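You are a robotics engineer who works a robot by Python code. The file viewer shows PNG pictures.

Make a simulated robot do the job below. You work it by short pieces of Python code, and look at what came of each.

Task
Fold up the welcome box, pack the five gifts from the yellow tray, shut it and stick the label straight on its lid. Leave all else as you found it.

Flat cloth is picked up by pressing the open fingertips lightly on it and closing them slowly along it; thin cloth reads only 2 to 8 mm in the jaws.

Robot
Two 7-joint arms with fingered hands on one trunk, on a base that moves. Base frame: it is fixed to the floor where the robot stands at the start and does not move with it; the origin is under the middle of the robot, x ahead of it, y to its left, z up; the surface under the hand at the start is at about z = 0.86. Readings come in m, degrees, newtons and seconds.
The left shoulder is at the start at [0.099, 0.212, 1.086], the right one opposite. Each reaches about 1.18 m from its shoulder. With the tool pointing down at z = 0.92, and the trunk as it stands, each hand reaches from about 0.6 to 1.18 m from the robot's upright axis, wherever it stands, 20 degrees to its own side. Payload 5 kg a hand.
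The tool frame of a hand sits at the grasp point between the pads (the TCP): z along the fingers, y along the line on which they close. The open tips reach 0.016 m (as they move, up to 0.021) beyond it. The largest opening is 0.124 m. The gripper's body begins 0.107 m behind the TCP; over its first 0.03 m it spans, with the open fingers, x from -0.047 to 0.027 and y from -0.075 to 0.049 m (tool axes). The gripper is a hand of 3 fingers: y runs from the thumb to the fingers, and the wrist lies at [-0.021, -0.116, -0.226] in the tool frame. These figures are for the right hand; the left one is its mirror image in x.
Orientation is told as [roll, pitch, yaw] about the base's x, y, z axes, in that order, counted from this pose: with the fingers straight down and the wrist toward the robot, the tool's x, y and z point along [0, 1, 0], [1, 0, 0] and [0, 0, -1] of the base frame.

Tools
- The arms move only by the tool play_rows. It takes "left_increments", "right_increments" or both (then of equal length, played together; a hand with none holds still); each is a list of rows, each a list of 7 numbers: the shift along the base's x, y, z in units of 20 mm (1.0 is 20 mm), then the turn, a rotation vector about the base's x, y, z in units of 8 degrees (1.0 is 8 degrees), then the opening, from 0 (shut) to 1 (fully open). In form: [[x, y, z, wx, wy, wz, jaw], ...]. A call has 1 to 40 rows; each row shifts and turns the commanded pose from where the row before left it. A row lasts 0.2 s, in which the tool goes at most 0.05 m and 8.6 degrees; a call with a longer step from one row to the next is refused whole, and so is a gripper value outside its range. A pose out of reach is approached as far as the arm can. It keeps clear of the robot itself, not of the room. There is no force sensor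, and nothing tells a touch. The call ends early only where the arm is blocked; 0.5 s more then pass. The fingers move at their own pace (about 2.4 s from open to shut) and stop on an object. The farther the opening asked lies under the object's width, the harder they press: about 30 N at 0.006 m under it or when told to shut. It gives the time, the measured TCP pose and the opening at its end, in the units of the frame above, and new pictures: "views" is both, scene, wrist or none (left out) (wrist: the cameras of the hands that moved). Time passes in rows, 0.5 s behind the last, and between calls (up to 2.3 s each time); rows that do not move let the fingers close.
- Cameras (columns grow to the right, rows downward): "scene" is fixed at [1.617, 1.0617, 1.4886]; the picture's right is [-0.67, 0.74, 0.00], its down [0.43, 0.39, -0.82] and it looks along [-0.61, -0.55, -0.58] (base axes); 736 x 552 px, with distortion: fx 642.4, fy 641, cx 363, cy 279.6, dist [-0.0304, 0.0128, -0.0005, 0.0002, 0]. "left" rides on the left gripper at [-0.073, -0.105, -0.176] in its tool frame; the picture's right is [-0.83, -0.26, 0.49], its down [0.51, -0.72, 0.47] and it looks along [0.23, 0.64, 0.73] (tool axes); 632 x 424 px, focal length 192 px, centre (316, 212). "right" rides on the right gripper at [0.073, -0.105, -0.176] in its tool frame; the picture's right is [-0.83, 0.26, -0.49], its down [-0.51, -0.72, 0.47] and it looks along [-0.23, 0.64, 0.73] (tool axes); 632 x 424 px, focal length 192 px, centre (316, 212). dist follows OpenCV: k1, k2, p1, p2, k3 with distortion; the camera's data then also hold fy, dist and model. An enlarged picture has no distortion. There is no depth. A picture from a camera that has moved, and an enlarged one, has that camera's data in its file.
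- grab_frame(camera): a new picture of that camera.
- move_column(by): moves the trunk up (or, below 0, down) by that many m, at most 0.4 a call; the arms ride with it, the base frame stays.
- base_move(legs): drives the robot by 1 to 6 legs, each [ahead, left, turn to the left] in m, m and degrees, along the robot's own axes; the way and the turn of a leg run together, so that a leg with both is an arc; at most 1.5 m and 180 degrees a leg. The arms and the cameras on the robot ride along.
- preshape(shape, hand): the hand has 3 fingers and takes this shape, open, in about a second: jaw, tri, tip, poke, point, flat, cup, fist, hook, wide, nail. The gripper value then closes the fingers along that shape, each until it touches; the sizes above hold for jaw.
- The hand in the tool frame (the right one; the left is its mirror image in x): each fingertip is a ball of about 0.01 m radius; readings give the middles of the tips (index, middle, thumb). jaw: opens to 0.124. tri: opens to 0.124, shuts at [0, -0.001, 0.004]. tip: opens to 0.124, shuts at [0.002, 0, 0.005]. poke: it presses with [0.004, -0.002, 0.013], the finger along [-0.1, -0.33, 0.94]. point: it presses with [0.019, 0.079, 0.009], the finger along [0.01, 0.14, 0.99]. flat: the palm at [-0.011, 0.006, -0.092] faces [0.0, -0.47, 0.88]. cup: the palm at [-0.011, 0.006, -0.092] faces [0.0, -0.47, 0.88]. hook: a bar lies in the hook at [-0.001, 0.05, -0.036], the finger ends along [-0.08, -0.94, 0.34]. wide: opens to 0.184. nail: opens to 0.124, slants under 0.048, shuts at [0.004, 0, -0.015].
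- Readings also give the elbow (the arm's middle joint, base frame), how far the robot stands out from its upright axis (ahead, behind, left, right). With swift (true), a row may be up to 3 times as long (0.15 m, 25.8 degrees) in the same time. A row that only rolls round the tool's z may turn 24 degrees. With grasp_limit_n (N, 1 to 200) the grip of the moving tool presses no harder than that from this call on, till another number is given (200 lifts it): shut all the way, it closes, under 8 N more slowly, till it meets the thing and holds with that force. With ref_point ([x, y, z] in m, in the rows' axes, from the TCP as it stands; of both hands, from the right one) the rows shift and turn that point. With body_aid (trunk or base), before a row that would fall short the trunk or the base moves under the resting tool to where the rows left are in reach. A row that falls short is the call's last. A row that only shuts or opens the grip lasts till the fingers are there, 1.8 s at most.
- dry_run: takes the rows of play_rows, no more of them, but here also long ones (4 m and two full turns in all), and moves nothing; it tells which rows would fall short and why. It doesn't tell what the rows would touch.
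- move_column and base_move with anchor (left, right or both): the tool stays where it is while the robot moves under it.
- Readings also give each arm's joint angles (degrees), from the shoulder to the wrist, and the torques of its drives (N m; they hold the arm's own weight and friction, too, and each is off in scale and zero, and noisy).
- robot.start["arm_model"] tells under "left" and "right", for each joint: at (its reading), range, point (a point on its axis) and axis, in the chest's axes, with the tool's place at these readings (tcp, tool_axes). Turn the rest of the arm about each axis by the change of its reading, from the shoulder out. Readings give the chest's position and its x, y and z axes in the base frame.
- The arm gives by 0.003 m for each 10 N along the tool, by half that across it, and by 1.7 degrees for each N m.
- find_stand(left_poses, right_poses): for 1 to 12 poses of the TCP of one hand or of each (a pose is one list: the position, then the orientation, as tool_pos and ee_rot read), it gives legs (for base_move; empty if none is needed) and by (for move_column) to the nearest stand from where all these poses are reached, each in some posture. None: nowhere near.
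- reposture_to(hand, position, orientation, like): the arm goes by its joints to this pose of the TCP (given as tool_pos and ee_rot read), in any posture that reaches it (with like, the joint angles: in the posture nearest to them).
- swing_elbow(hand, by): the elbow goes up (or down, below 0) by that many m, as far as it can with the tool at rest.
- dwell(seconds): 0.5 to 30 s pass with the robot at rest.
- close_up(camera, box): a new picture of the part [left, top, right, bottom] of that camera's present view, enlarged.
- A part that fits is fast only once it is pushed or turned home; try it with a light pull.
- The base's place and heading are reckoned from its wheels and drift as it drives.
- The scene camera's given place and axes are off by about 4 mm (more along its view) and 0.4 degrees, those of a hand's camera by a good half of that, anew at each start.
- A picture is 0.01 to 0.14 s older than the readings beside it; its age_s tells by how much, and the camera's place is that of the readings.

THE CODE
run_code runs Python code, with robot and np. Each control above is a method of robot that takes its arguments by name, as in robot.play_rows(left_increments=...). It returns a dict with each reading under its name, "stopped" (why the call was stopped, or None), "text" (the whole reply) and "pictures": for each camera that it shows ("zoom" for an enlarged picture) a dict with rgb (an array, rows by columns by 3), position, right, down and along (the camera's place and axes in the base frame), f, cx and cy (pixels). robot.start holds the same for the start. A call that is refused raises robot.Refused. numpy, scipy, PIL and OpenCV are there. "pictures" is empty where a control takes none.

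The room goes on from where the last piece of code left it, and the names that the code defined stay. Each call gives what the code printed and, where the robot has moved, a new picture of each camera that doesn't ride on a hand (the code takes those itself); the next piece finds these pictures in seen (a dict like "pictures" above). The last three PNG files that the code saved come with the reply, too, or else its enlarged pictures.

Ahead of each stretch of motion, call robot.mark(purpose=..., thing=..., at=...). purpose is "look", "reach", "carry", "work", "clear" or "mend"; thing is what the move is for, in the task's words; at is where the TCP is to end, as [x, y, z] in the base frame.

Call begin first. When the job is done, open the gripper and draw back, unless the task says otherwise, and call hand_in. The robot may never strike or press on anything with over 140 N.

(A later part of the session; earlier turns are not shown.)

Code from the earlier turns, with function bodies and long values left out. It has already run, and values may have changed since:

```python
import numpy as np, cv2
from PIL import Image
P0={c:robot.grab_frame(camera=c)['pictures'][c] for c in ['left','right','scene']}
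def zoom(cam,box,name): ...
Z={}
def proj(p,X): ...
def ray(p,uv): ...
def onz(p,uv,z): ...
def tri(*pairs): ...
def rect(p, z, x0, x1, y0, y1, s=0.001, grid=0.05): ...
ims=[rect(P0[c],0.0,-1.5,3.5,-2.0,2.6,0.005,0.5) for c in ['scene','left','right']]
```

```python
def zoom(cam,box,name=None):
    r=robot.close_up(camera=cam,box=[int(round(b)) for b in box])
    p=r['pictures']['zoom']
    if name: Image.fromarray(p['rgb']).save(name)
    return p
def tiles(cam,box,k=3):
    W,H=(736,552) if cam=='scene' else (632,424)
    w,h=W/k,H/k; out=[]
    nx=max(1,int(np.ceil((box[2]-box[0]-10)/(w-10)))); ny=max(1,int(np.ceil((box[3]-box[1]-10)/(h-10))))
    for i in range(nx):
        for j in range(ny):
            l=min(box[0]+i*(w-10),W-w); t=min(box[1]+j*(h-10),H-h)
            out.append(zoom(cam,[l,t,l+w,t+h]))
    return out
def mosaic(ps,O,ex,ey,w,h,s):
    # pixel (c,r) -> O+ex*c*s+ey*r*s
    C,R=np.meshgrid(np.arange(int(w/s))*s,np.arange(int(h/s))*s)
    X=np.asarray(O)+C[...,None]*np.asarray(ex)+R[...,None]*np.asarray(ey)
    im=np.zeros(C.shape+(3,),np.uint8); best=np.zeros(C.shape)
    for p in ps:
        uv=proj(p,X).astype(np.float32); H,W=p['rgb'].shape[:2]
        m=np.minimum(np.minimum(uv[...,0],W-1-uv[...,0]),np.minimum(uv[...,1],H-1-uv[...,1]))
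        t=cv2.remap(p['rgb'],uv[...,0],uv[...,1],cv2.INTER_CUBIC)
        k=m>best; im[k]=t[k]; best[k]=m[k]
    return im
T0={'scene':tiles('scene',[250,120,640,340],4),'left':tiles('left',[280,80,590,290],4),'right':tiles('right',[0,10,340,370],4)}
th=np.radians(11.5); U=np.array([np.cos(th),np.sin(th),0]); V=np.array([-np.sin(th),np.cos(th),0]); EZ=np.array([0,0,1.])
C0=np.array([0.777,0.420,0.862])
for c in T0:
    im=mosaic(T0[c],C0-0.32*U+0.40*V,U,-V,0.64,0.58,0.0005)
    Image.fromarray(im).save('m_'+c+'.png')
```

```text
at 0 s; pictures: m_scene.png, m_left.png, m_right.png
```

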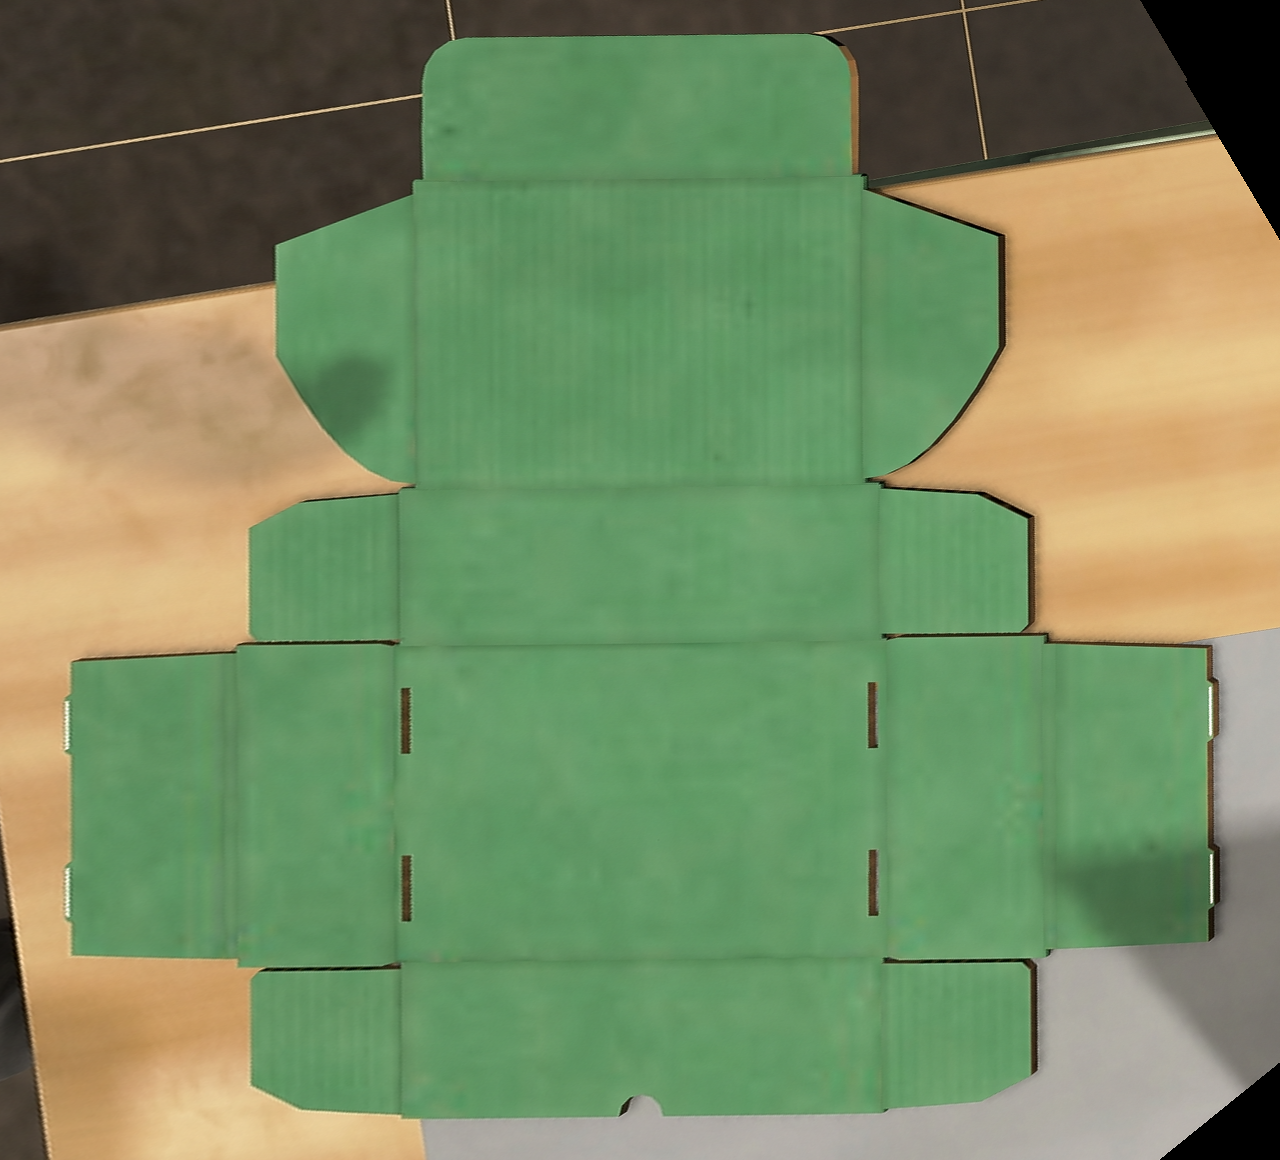

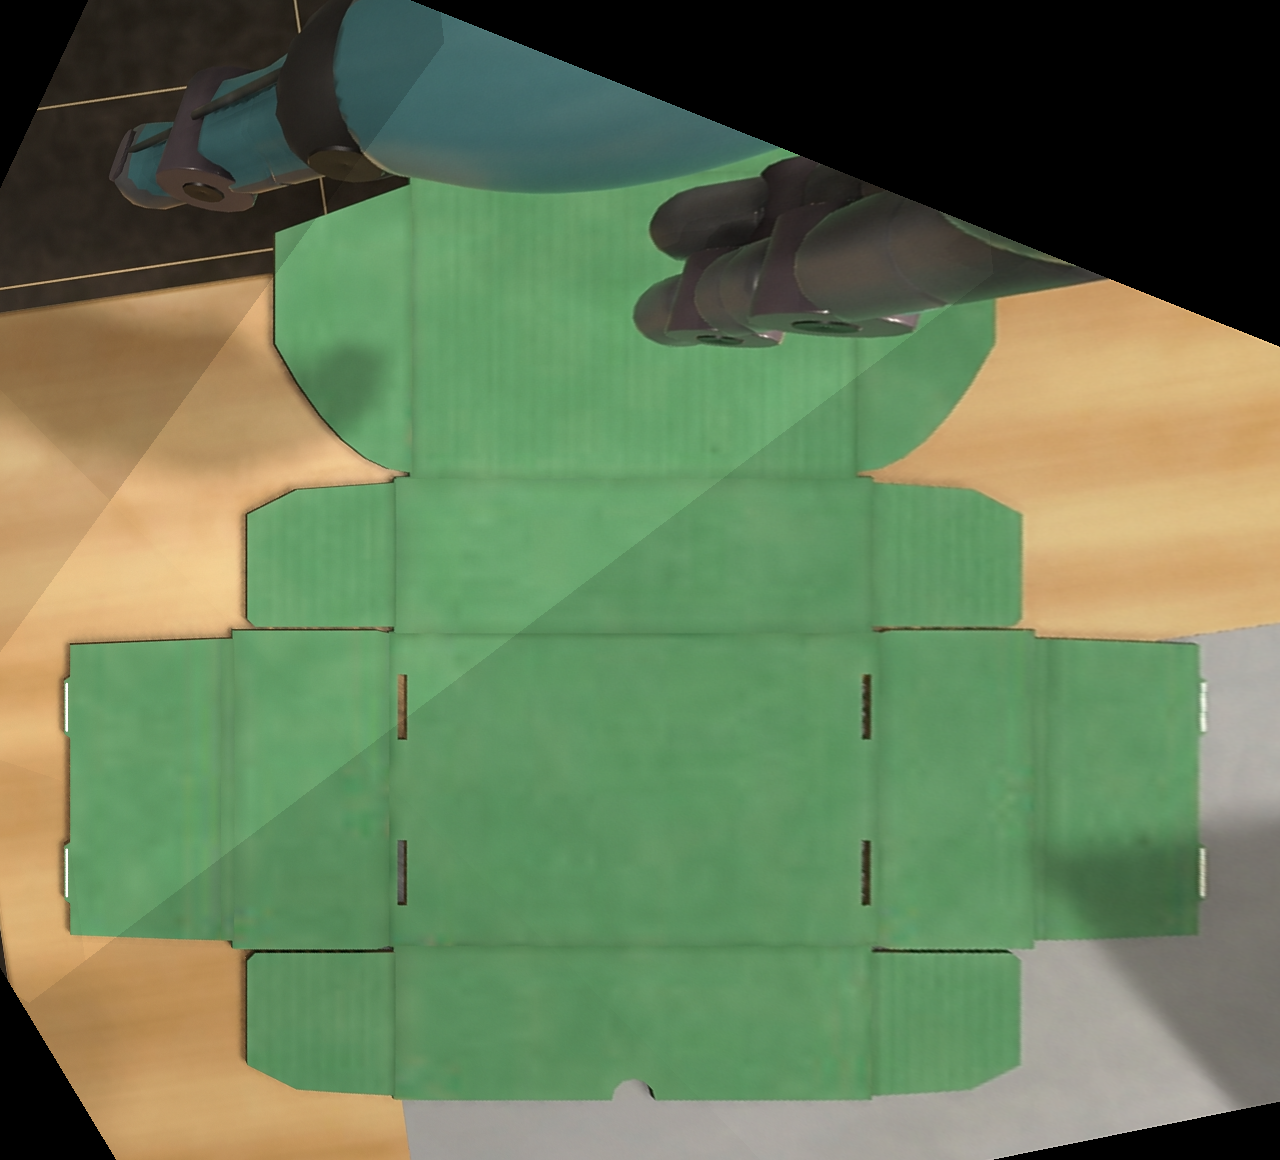

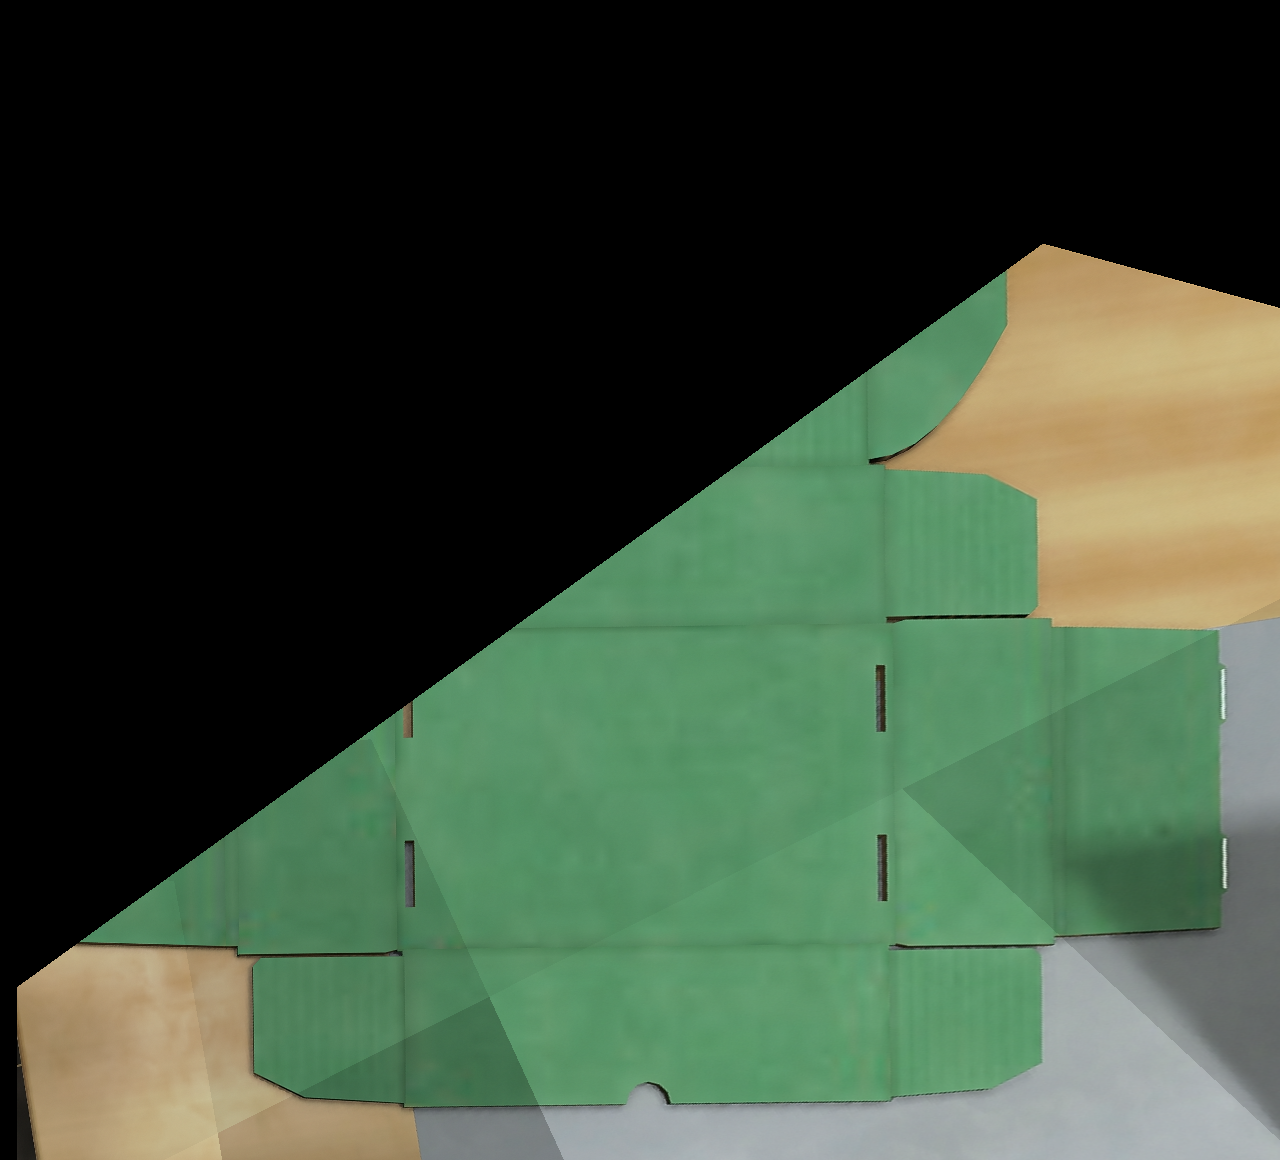

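```python
from scipy.spatial.transform import Rotation as Ro, Slerp
np.set_printoptions(precision=4,suppress=True,linewidth=160)
R0=np.array([[0,1,0],[1,0,0],[0,0,-1.]]).T
def rpy2R(e): return Ro.from_euler('xyz',e,degrees=True).as_matrix()@R0
def R2rpy(R): return Ro.from_matrix(R@R0.T).as_euler('xyz',degrees=True)
def rot(ax,deg): 
    ax=np.asarray(ax,float); return Ro.from_rotvec(ax/np.linalg.norm(ax)*np.radians(deg)).as_matrix()
S=dict(robot.start)
CMD={}
def meas(h): return np.array(S[h+'_tool_pos']),rpy2R(S[h+'_ee_rot'])
def sync(h=None,g=None):
    for k in ([h] if h else ['left','right']):
        p,R=meas(k); CMD[k]=[p,R,CMD[k][2] if k in CMD else 1.0]
sync()
def upd(r):
    for k,v in r.items():
        if k not in('pictures',): S[k]=v
    return r
def status(full=False):
    print('t',S['clock'],'stopped',S['stopped'])
    for h in['left','right']:
        p,R=meas(h)
        print(h,p,np.round(S[h+'_ee_rot'],1),'w',S[h+'_width'],'err mm',np.round((p-CMD[h][0])*1000,1),'deg',np.round(Ro.from_matrix(R@CMD[h][1].T).as_rotvec(degrees=True),1))
        print('   q',S[h+'_joint angles'],'elb',S[h+'_elbow'])
        if full: print('   tips',S[h+'_fingertips'],'tq',S[h+'_joint torques'])
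def path(h,wps,v=0.04,w=8.0,start=None):
    """wps: list of (pos,R,grip[,n]); None keeps. Returns list of poses per row"""
    p,R,g=start if start is not None else CMD[h]; out=[]
    for wp in wps:
        p2=p if wp[0] is None else np.asarray(wp[0],float); R2=R if wp[1] is None else wp[1]; g2=g if len(wp)<3 or wp[2] is None else wp[2]
        rv=Ro.from_matrix(R2@R.T).as_rotvec()
        n=max(1,int(np.ceil(np.linalg.norm(p2-p)/v-1e-6)),int(np.ceil(np.degrees(np.linalg.norm(rv))/w-1e-6)))
        if len(wp)>3: n=max(n,wp[3])
        for i in range(1,n+1):
            t=i/n; out.append([p+(p2-p)*t,Ro.from_rotvec(rv*t).as_matrix()@R,g+(g2-g)*t])
        p,R,g=p2,R2,g2
    return out
def torows(h,poses,start=None):
    p,R,g=start if start is not None else CMD[h]; rows=[]
    for p2,R2,g2 in poses:
        rows.append([float(x) for x in list((p2-p)/0.02)+list(Ro.from_matrix(R2@R.T).as_rotvec(degrees=True)/8)+[min(1,max(0,g2))]]); p,R=p2,R2
    return rows
def pad(L,Rr):
    if L and Rr:
        n=max(len(L),len(Rr)); L=L+[L[-1]]*(n-len(L)); Rr=Rr+[Rr[-1]]*(n-len(Rr))
    return L,Rr
def dry(L=None,Rr=None,**kw):
    L,Rr=pad(L,Rr); a={}
    def thin(P):
        if len(P)<=40: return P
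        return [P[i] for i in np.unique(np.round(np.linspace(0,len(P)-1,40)).astype(int))]
    if L: a['left_increments']=torows('left',thin(L))
    if Rr: a['right_increments']=torows('right',thin(Rr))
    r=robot.dry_run(**a,**kw); print(r['text']); return r
def play(L=None,Rr=None,**kw):
    L,Rr=pad(L,Rr); n=len(L or Rr)
    for i in range(0,n,40):
        a={}
        if L: a['left_increments']=torows('left',L[i:i+40])
        if Rr: a['right_increments']=torows('right',Rr[i:i+40])
        r=upd(robot.play_rows(**a,**kw))
        if L: CMD['left']=list(L[i:i+40][-1])
        if Rr: CMD['right']=list(Rr[i:i+40][-1])
        if r['stopped']:
            print('STOPPED',r['text']); 
            if L: sync('left')
            if Rr: sync('right')
            break
    return r
def grab(c,name=None,k=2):
    p=robot.grab_frame(camera=c)['pictures'][c]
    if name: Image.fromarray(p['rgb']).resize((int(p['rgb'].shape[1]*k),int(p['rgb'].shape[0]*k)),Image.LANCZOS).save(name)
    return p
AA=np.array([np.cos(np.radians(20)),np.sin(np.radians(20)),0]); BB=np.array([-AA[1],AA[0],0])
# card corners
X,e=tri((P0['scene'],(246,162)),(P0['left'],(303,0)));print('card top near',X,e,X@AA,X@BB)
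X=onz(P0['right'],(279.5,110),0.862);print('card bottom near',X,X@AA,X@BB)
Pr=path('right',[([0.98,-0.08,1.10],rpy2R([0,-15,25]),1.0)])
r=dry(None,Pr); print(r.keys())
```

```text
card top near [1.1325 0.4095 1.12  ] [0.0012, 0.0012] 1.2042288443715412 -0.002538687984833865
card bottom near [1.1973 0.2769 0.862 ] 1.219824275823406 -0.14927975962297219
every row is in reach
right fingertips at the last pose, as now bent (base frame): [[1.04, -0.043, 1.114], [1.052, -0.065, 1.113], [0.918, -0.11, 1.079]]
dict_keys(['stopped', 'text', 'every row is in reach', 'right fingertips at the last pose, as now bent (base frame)', 'pictures'])
at 0 s; pictures: scene
```

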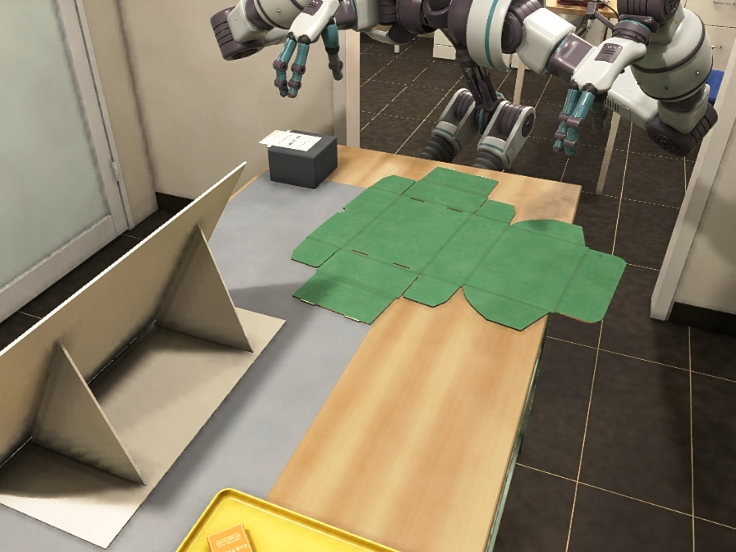

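```python
def handcam(h,p,R):
    s=1 if h=='right' else -1
    ref=P0[h]; p0=np.array(robot.start[h+'_tool_pos']); Rr=rpy2R(robot.start[h+'_ee_rot'])
    M=R@Rr.T
    return dict(position=p+M@(ref['position']-p0),right=M@ref['right'],down=M@ref['down'],along=M@ref['along'],f=192.4,cx=316,cy=212)
ab=lambda a,b,z: AA*a+BB*b+EZ*z
card=[ab(1.21,0,1.12),ab(1.63,0,1.12),ab(1.63,-0.15,0.862),ab(1.21,-0.15,0.862)]
tp,tR=np.array([1.0,-0.03,1.08]),rpy2R([0,-20,25])
print(proj(handcam('right',tp,tR),np.array(card)))
Pr=path('right',[(tp,tR,1.0)])
r=dry(None,Pr)
if 'every row is in reach' in r['text']:
    robot.mark(purpose='look',thing='the folding instruction card',at=list(tp))
    play(None,Pr); status()
    pc=grab('right','a.png')
```

```text
[[194.8397  50.2167]
 [270.6744  78.4885]
 [273.7318 156.5684]
 [220.9526 190.5519]]
every row is in reach
right fingertips at the last pose, as now bent (base frame): [[1.058, 0.007, 1.1], [1.07, -0.015, 1.1], [0.94, -0.058, 1.053]]
t 2.3 stopped None
left [0.5231 0.615  1.0312] [0. 0. 0.] w 0.1237 err mm [ 0.  -0.1 -0.2] deg [0. 0. 0.]
   q [26.3, 69.3, 52.1, 115.5, 78.7, -99.0, 8.8] elb [0.0949, 0.6698, 0.9456]
right [ 1.0025 -0.0292  1.081 ] [  0.  -19.3  25.1] w 0.1237 err mm [2.5 0.8 1. ] deg [-0.3  0.6  0.1]
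   q [121.1, 25.7, -59.5, 76.0, 58.0, -63.0, 21.3] elb [0.5433, -0.39, 1.0677]
at 2 s; pictures: scene, a.png
```

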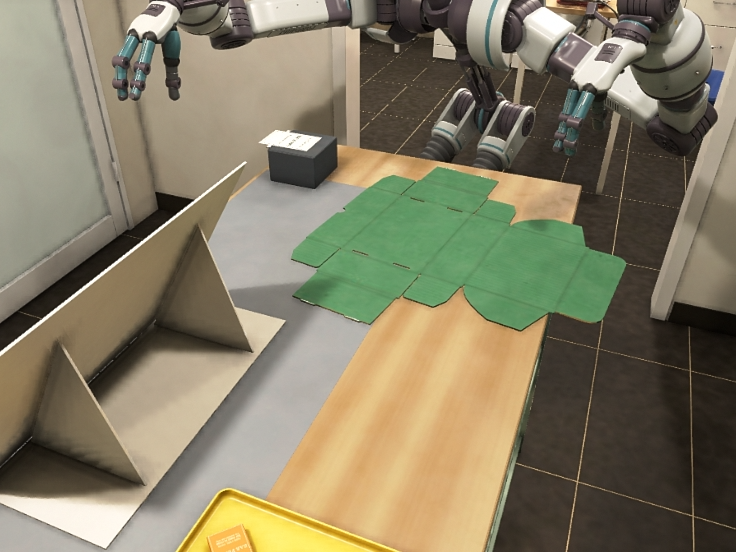

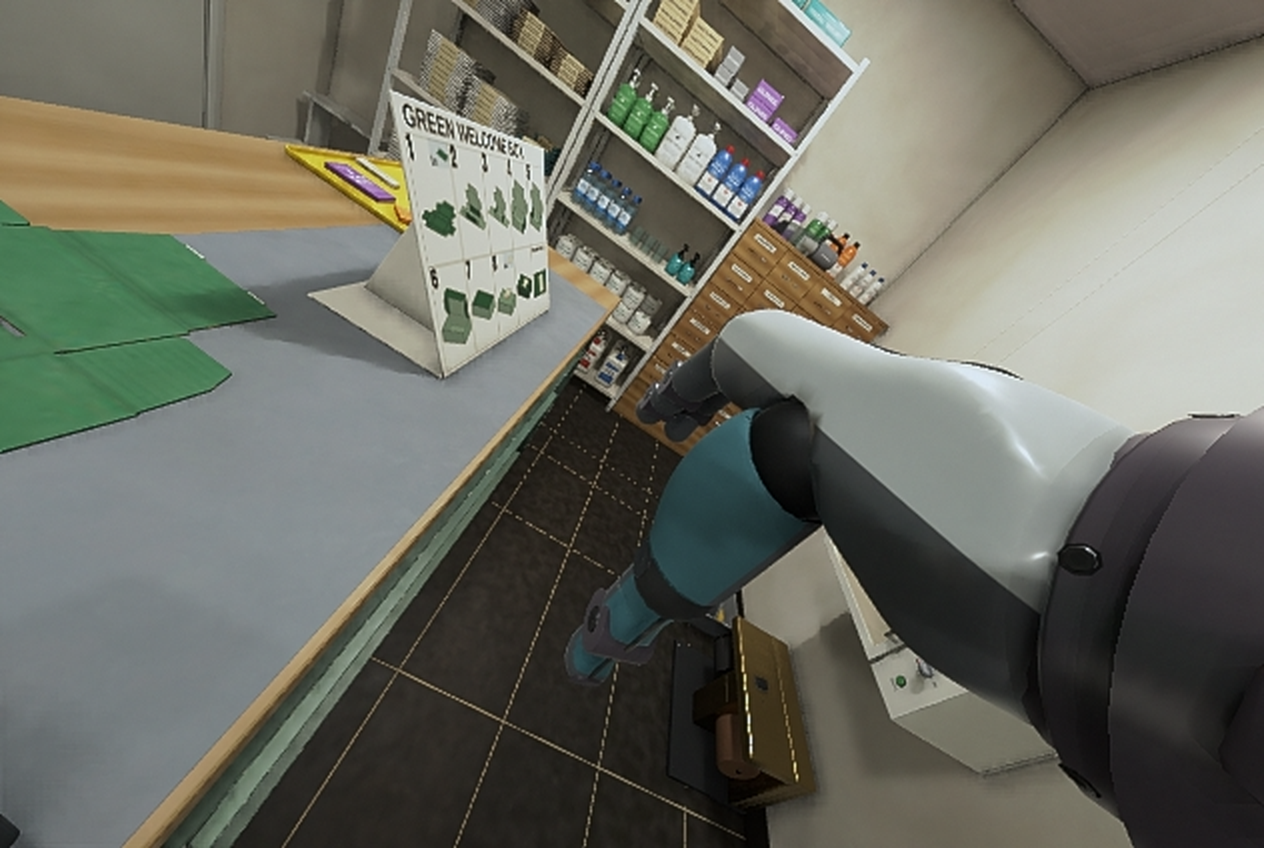

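```python
Tc=[zoom('right',[180,t,285,t+70]) for t in (38,80,125)]
dn=card[3]-card[0]; dn/=np.linalg.norm(dn)
im=mosaic(Tc,card[0]-0.02*AA-0.02*dn,AA,dn,0.47,0.34,0.00028)
Image.fromarray(im).save('card.png')
Image.fromarray(np.vstack([t['rgb'] for t in Tc])).save('b.png')
```

```text
at 2 s; pictures: card.png, b.png
```

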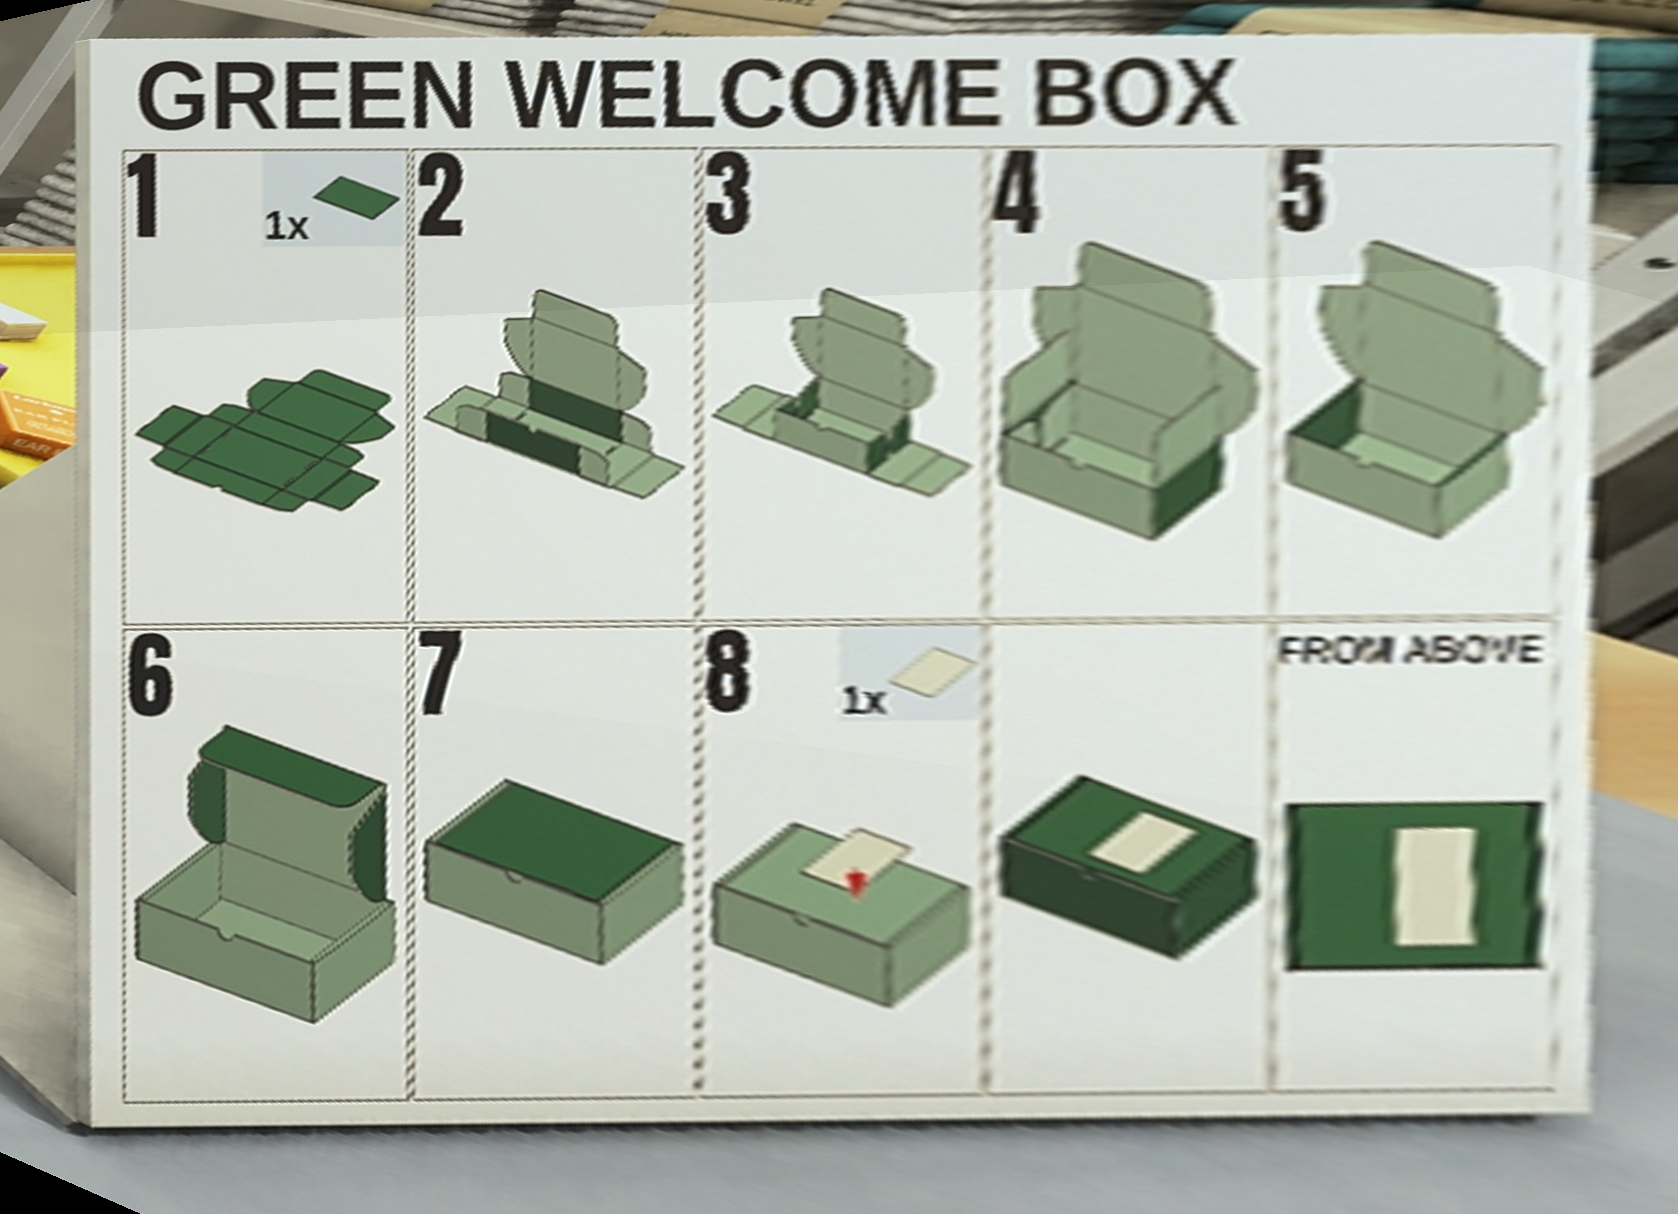

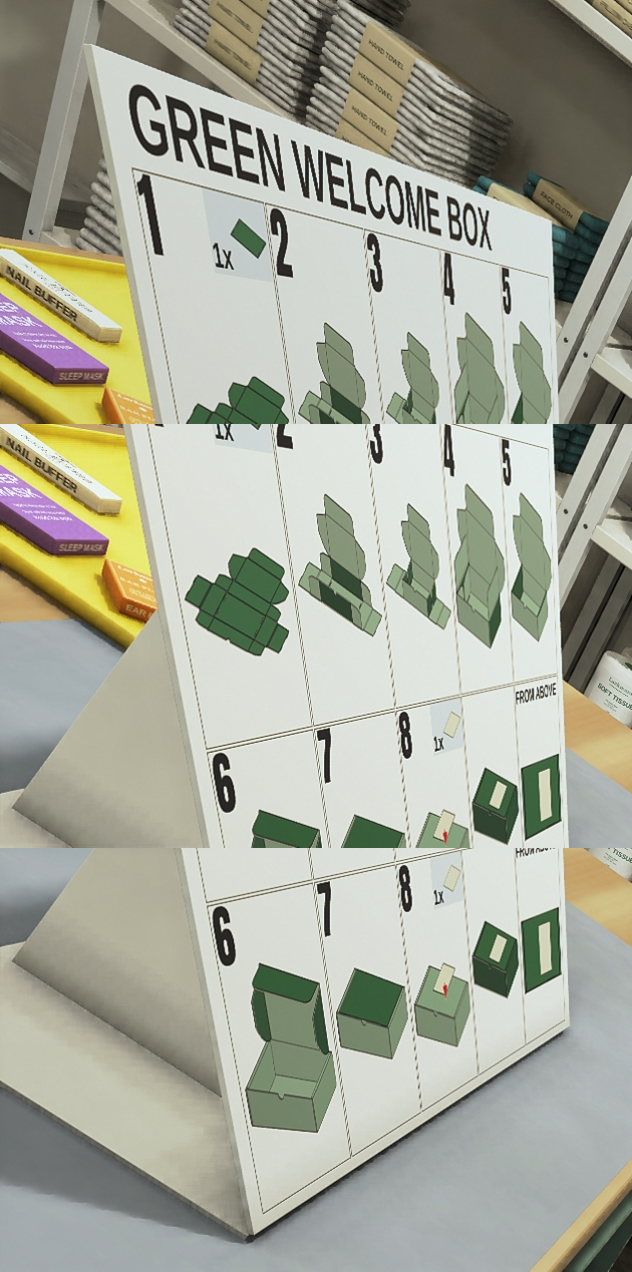

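```python
AM=robot.start['arm_model']
def fk(h,q,chest=None):
    m=AM[h]; T=np.eye(4); pts=[]
    for i in range(7):
        p=np.array(m['point'][i]); pts.append(T[:3,:3]@p+T[:3,3])
        Ri=rot(m['axis'][i],q[i]-m['at'][i]); Ti=np.eye(4); Ti[:3,:3]=Ri; Ti[:3,3]=p-Ri@p; T=T@Ti
    tcp=T[:3,:3]@np.array(m['tcp'])+T[:3,3]; R=T[:3,:3]@np.array(m['tool_axes']).T
    cp,cR=chest if chest else (np.array(S['chest position']),np.array(S['chest axes']).T)
    return cp+cR@tcp,cR@R,[cp+cR@p for p in pts]
for h in ['left','right']:
    p,R,pts=fk(h,S[h+'_joint angles']); print(p,R2rpy(R),S[h+'_tool_pos'],pts[3],pts[5], R.T@(pts[5]-p), R.T@(pts[6]-p))
robot.mark(purpose='reach',thing='the welcome box blank (take a stand facing it)',at=S['right_tool_pos'])
r=upd(robot.move_column(by=0.18,anchor='both')); print(r['text'])
```

```text
[0.5236 0.617  1.0325] [-0.0067  0.0036  0.0094] [0.5231, 0.615, 1.0312] [0.0958 0.6703 0.9452] [0.4079 0.6383 1.258 ] [ 0.0214 -0.1158 -0.2255] [ 0.0214 -0.0827 -0.1816]
[ 1.0025 -0.0286  1.0824] [ -0.0562 -19.4177  25.0895] [1.0025, -0.0292, 1.081] [ 0.5426 -0.3903  1.0689] [ 0.8446 -0.1258  1.2565] [-0.0213 -0.1158 -0.2254] [-0.0213 -0.0827 -0.1816]
clock: 5.7
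left_tool_pos: [0.5232, 0.6155, 1.0307]
left_ee_rot: [0.0, 0.1, 0.0]
left_width: 0.1237
left_shape: jaw
left_fingertips: [[-0.0087, 0.0709, 0.0044], [0.0154, 0.0704, 0.0048], [-0.0004, -0.0721, 0.002]]
left_joint angles: [14.0, 54.8, 41.2, 116.6, 64.3, -89.6, 1.5]
left_joint torques: [15.69, 36.54, 17.57, 10.58, 0.53, 1.08, -0.05]
left_elbow: [0.0426, 0.617, 1.001]
right_tool_pos: [1.0026, -0.0288, 1.0805]
right_ee_rot: [-0.1, -19.7, 25.0]
right_width: 0.1237
right_shape: jaw
right_fingertips: [[0.0095, 0.0707, 0.0037], [-0.016, 0.0721, 0.0057], [-0.0002, -0.0722, 0.0024]]
right_joint angles: [101.1, 26.1, -66.0, 73.2, 52.9, -48.8, 22.8]
right_joint torques: [31.31, 4.5, 20.19, 4.49, -0.37, 0.54, -0.01]
right_elbow: [0.5, -0.3924, 1.1682]
trunk travel left (down, up): [-0.455, 0.108]
robot x, y, heading: [0.0009, -0.0035, 0.2]
stands out: [1.091, 0.26, 0.717, 0.488]
chest position: [0.0473, 0.0007, 1.2702]
chest axes: [[0.9047, 0.0, -0.4261], [0.0, 1.0, 0.0], [0.4261, 0.0001, 0.9047]]
at 6 s; pictures: scene
```

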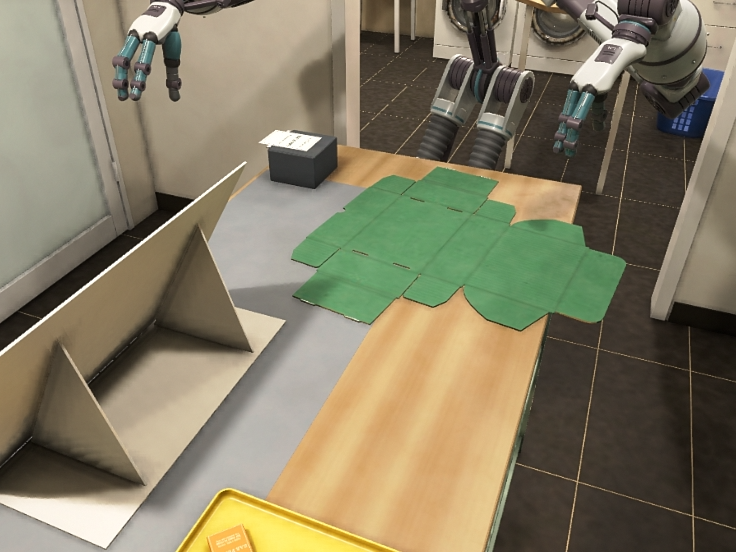

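```python
r=upd(robot.base_move(legs=[[0.085,0.11,24]],anchor='both')); print(r['text'])
r=upd(robot.preshape(shape='nail',hand='right')); print(S['right_fingertips'],S['right_width'],S['right_tool_pos'])
sync()
zoom('right',[260,150,400,350],'a.png')
zoom('scene',[95,20,205,110],'b.png')
```

```text
clock: 9.8
left_tool_pos: [0.5226, 0.6129, 1.0327]
left_ee_rot: [0.1, -0.1, 0.1]
left_width: 0.1237
left_shape: jaw
left_fingertips: [[-0.0087, 0.0709, 0.0044], [0.0154, 0.0704, 0.0048], [-0.0004, -0.0721, 0.002]]
left_joint angles: [55.8, 51.0, -16.1, 127.4, 58.3, -90.2, 19.5]
left_joint torques: [28.93, 20.8, 17.89, 8.59, 0.07, 1.21, -0.15]
left_elbow: [0.054, 0.7529, 1.0151]
right_tool_pos: [1.0001, -0.0306, 1.0811]
right_ee_rot: [-0.1, -20.1, 25.1]
right_width: 0.1237
right_shape: jaw
right_fingertips: [[0.0095, 0.0707, 0.0037], [-0.016, 0.0721, 0.0057], [-0.0002, -0.0722, 0.0024]]
right_joint angles: [87.1, 78.0, -58.3, 100.9, 59.8, -42.6, 30.5]
right_joint torques: [15.88, 22.7, 23.7, -0.59, -0.22, 0.6, -0.1]
right_elbow: [0.505, -0.4157, 1.2153]
trunk travel left (down, up): [-0.455, 0.109]
robot x, y, heading: [0.0579, 0.125, 24.0]
stands out: [0.883, 0.26, 0.674, 0.753]
chest position: [0.102, 0.143, 1.2705]
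chest axes: [[0.8265, 0.3687, -0.4254], [-0.4073, 0.9133, 0.0003], [0.3886, 0.173, 0.905]]
[[0.0013, 0.0669, 0.0041], [-0.0129, -0.0038, -0.0508], [-0.0002, -0.0722, 0.0024]] 0.1192 [1.0006, -0.0303, 1.0826]
at 11 s; pictures: scene, a.png, b.png
```

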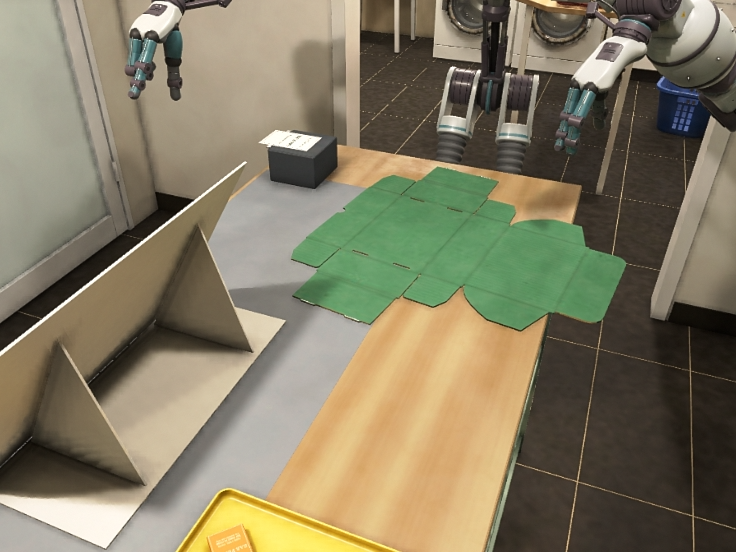

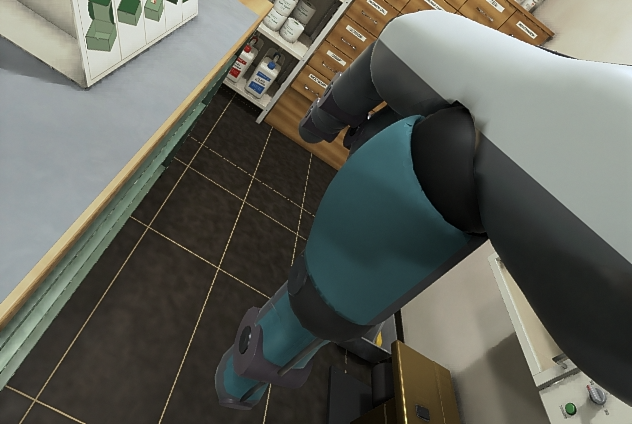

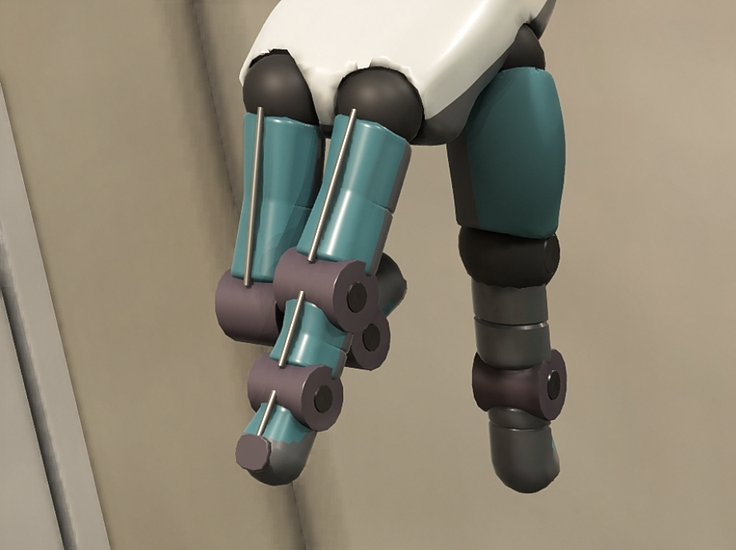

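```python
BX={}
def setbox(c,deg):
    global U,V
    BX['c']=np.array(c,float); BX['th']=deg; t=np.radians(deg)
    U=np.array([np.cos(t),np.sin(t),0]); V=np.array([-np.sin(t),np.cos(t),0])
setbox([0.7767,0.424,0.860],11.9)
def B(u,v,z): return BX['c']+U*u+V*v+EZ*z
def D(u,v,z): return U*u+V*v+EZ*z
def toB(X): d=np.asarray(X)-BX['c']; return np.stack([d@U,d@V,d@EZ],-1)
def O(yaw,tilt=0,side=0):
    # yaw in box frame; tilt>0: fingers point toward tool +y (away from wrist); side: lean about the horizontal heading
    return rot(EZ,yaw+BX['th'])@rot([1,0,0],side)@rot([0,1,0],-tilt)@R0
def tips(h):
    p,R=meas(h); return np.array([p+R@np.array(t) for t in S[h+'_fingertips']])
PL=path('left',[(B(0,0.035,0.06),O(-40),0.45)],v=0.035)
PR=path('right',[(B(0.035,-0.165,0.07),O(90,15),0.25)],v=0.035)
r=dry(PL,PR)
if 'every row is in reach' in r['text']:
    robot.mark(purpose='reach',thing='the box floor and its front wall',at=list(PR[-1][0]))
    play(PL,PR); status(True)
    grab('left','a.png');grab('right','b.png')
```

```text
every row is in reach
left fingertips at the last pose, as now bent (base frame): [[0.828, 0.416, 0.917], [0.84, 0.438, 0.916], [0.706, 0.491, 0.918]]
right fingertips at the last pose, as now bent (base frame): [[0.831, 0.334, 0.943], [0.862, 0.256, 0.978], [0.86, 0.203, 0.909]]
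t 14.2 stopped None
left [0.7713 0.4612 0.9206] [  0.   -0.2 -28. ] w 0.0551 err mm [1.8 3.  0.6] deg [-0.1 -0.2  0.1]
   q [72.2, 23.0, -39.4, 93.4, 53.9, -78.9, -9.0] elb [0.2814, 0.6375, 0.9785]
   tips [[-0.0076, 0.0361, 0.0047], [0.0155, 0.0374, 0.0038], [-0.0006, -0.0384, 0.0034]] tq [44.42, 5.12, 17.02, 14.08, 0.66, 1.05, -0.1]
right [0.8442 0.2694 0.9258] [ -0.2 -15.  101.9] w 0.0312 err mm [-0.8 -0.4 -4.2] deg [ 0.  -0.2 -0.1]
   q [83.9, 48.9, -60.4, 85.2, 111.7, -59.9, -58.1] elb [0.6176, -0.2317, 1.1042]
   tips [[0.004, 0.0251, -0.0153], [-0.0133, -0.0043, -0.0569], [0.0031, -0.0256, -0.0166]] tq [23.8, 15.42, 20.97, 4.89, 0.84, -0.02, 0.05]
at 14 s; pictures: scene, a.png, b.png
```

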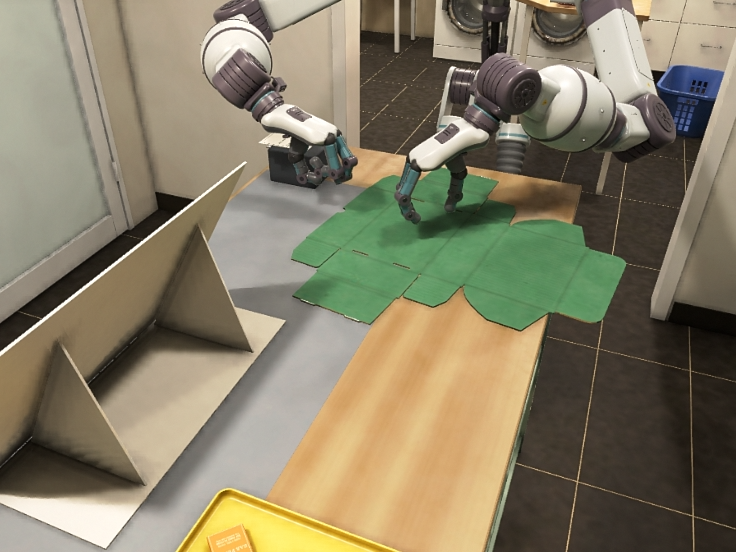

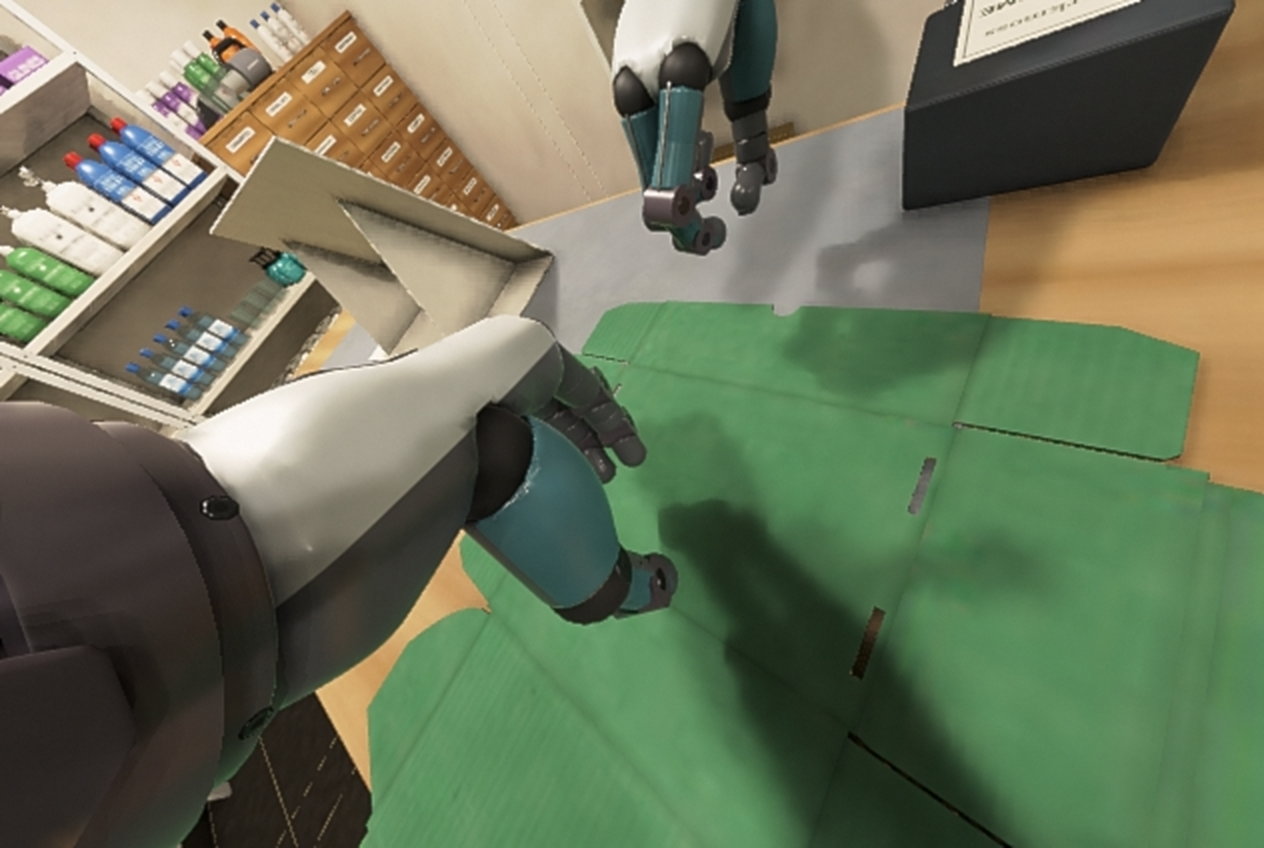

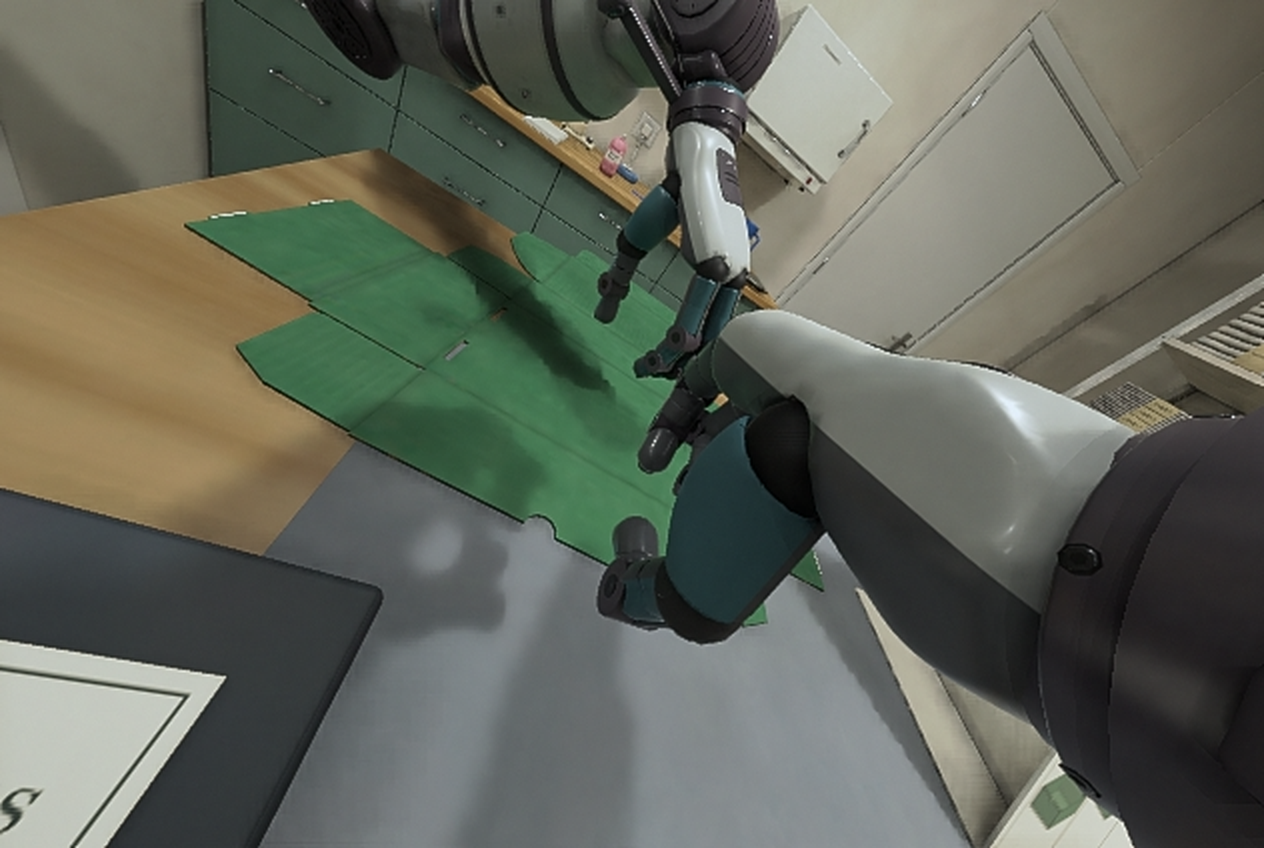

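```python
r=upd(robot.dwell(seconds=0.5)) if False else None
def cur():
    r=robot.grab_frame(camera='scene'); 
    return r
print(cur().keys())
def zat(cam,X,k=6,name=None):
    p=grab(cam); uv=proj(p,X); H,W=p['rgb'].shape[:2]; w,h=W/k,H/k
    l=min(max(uv[0]-w/2,0),W-w); t=min(max(uv[1]-h/2,0),H-h)
    return zoom(cam,[l,t,l+w,t+h],name)
def draw(p,pts,col=(255,0,0),r=2,im=None):
    im=p['rgb'].copy() if im is None else im
    for X in np.atleast_2d(pts):
        uv=proj(p,X); cv2.circle(im,(int(round(uv[0])),int(round(uv[1]))),r,col,-1)
    return im
def up(im,k): return cv2.resize(im,None,fx=k,fy=k,interpolation=cv2.INTER_CUBIC)
def save(im,name,k=1): Image.fromarray(up(im,k) if k!=1 else im).save(name)
t=tips('right'); m=(t[0]+t[2])/2
ZS=zat('scene',m,8); ZL=zat('left',m,6); ZR=zat('right',m,4)
save(draw(ZS,t),'a.png',1.5);save(draw(ZL,t),'b.png',2);save(draw(ZR,t),'c.png',2)
```

```text
dict_keys(['stopped', 'text', 'taken', 'pictures'])
at 14 s; pictures: a.png, b.png, c.png
```

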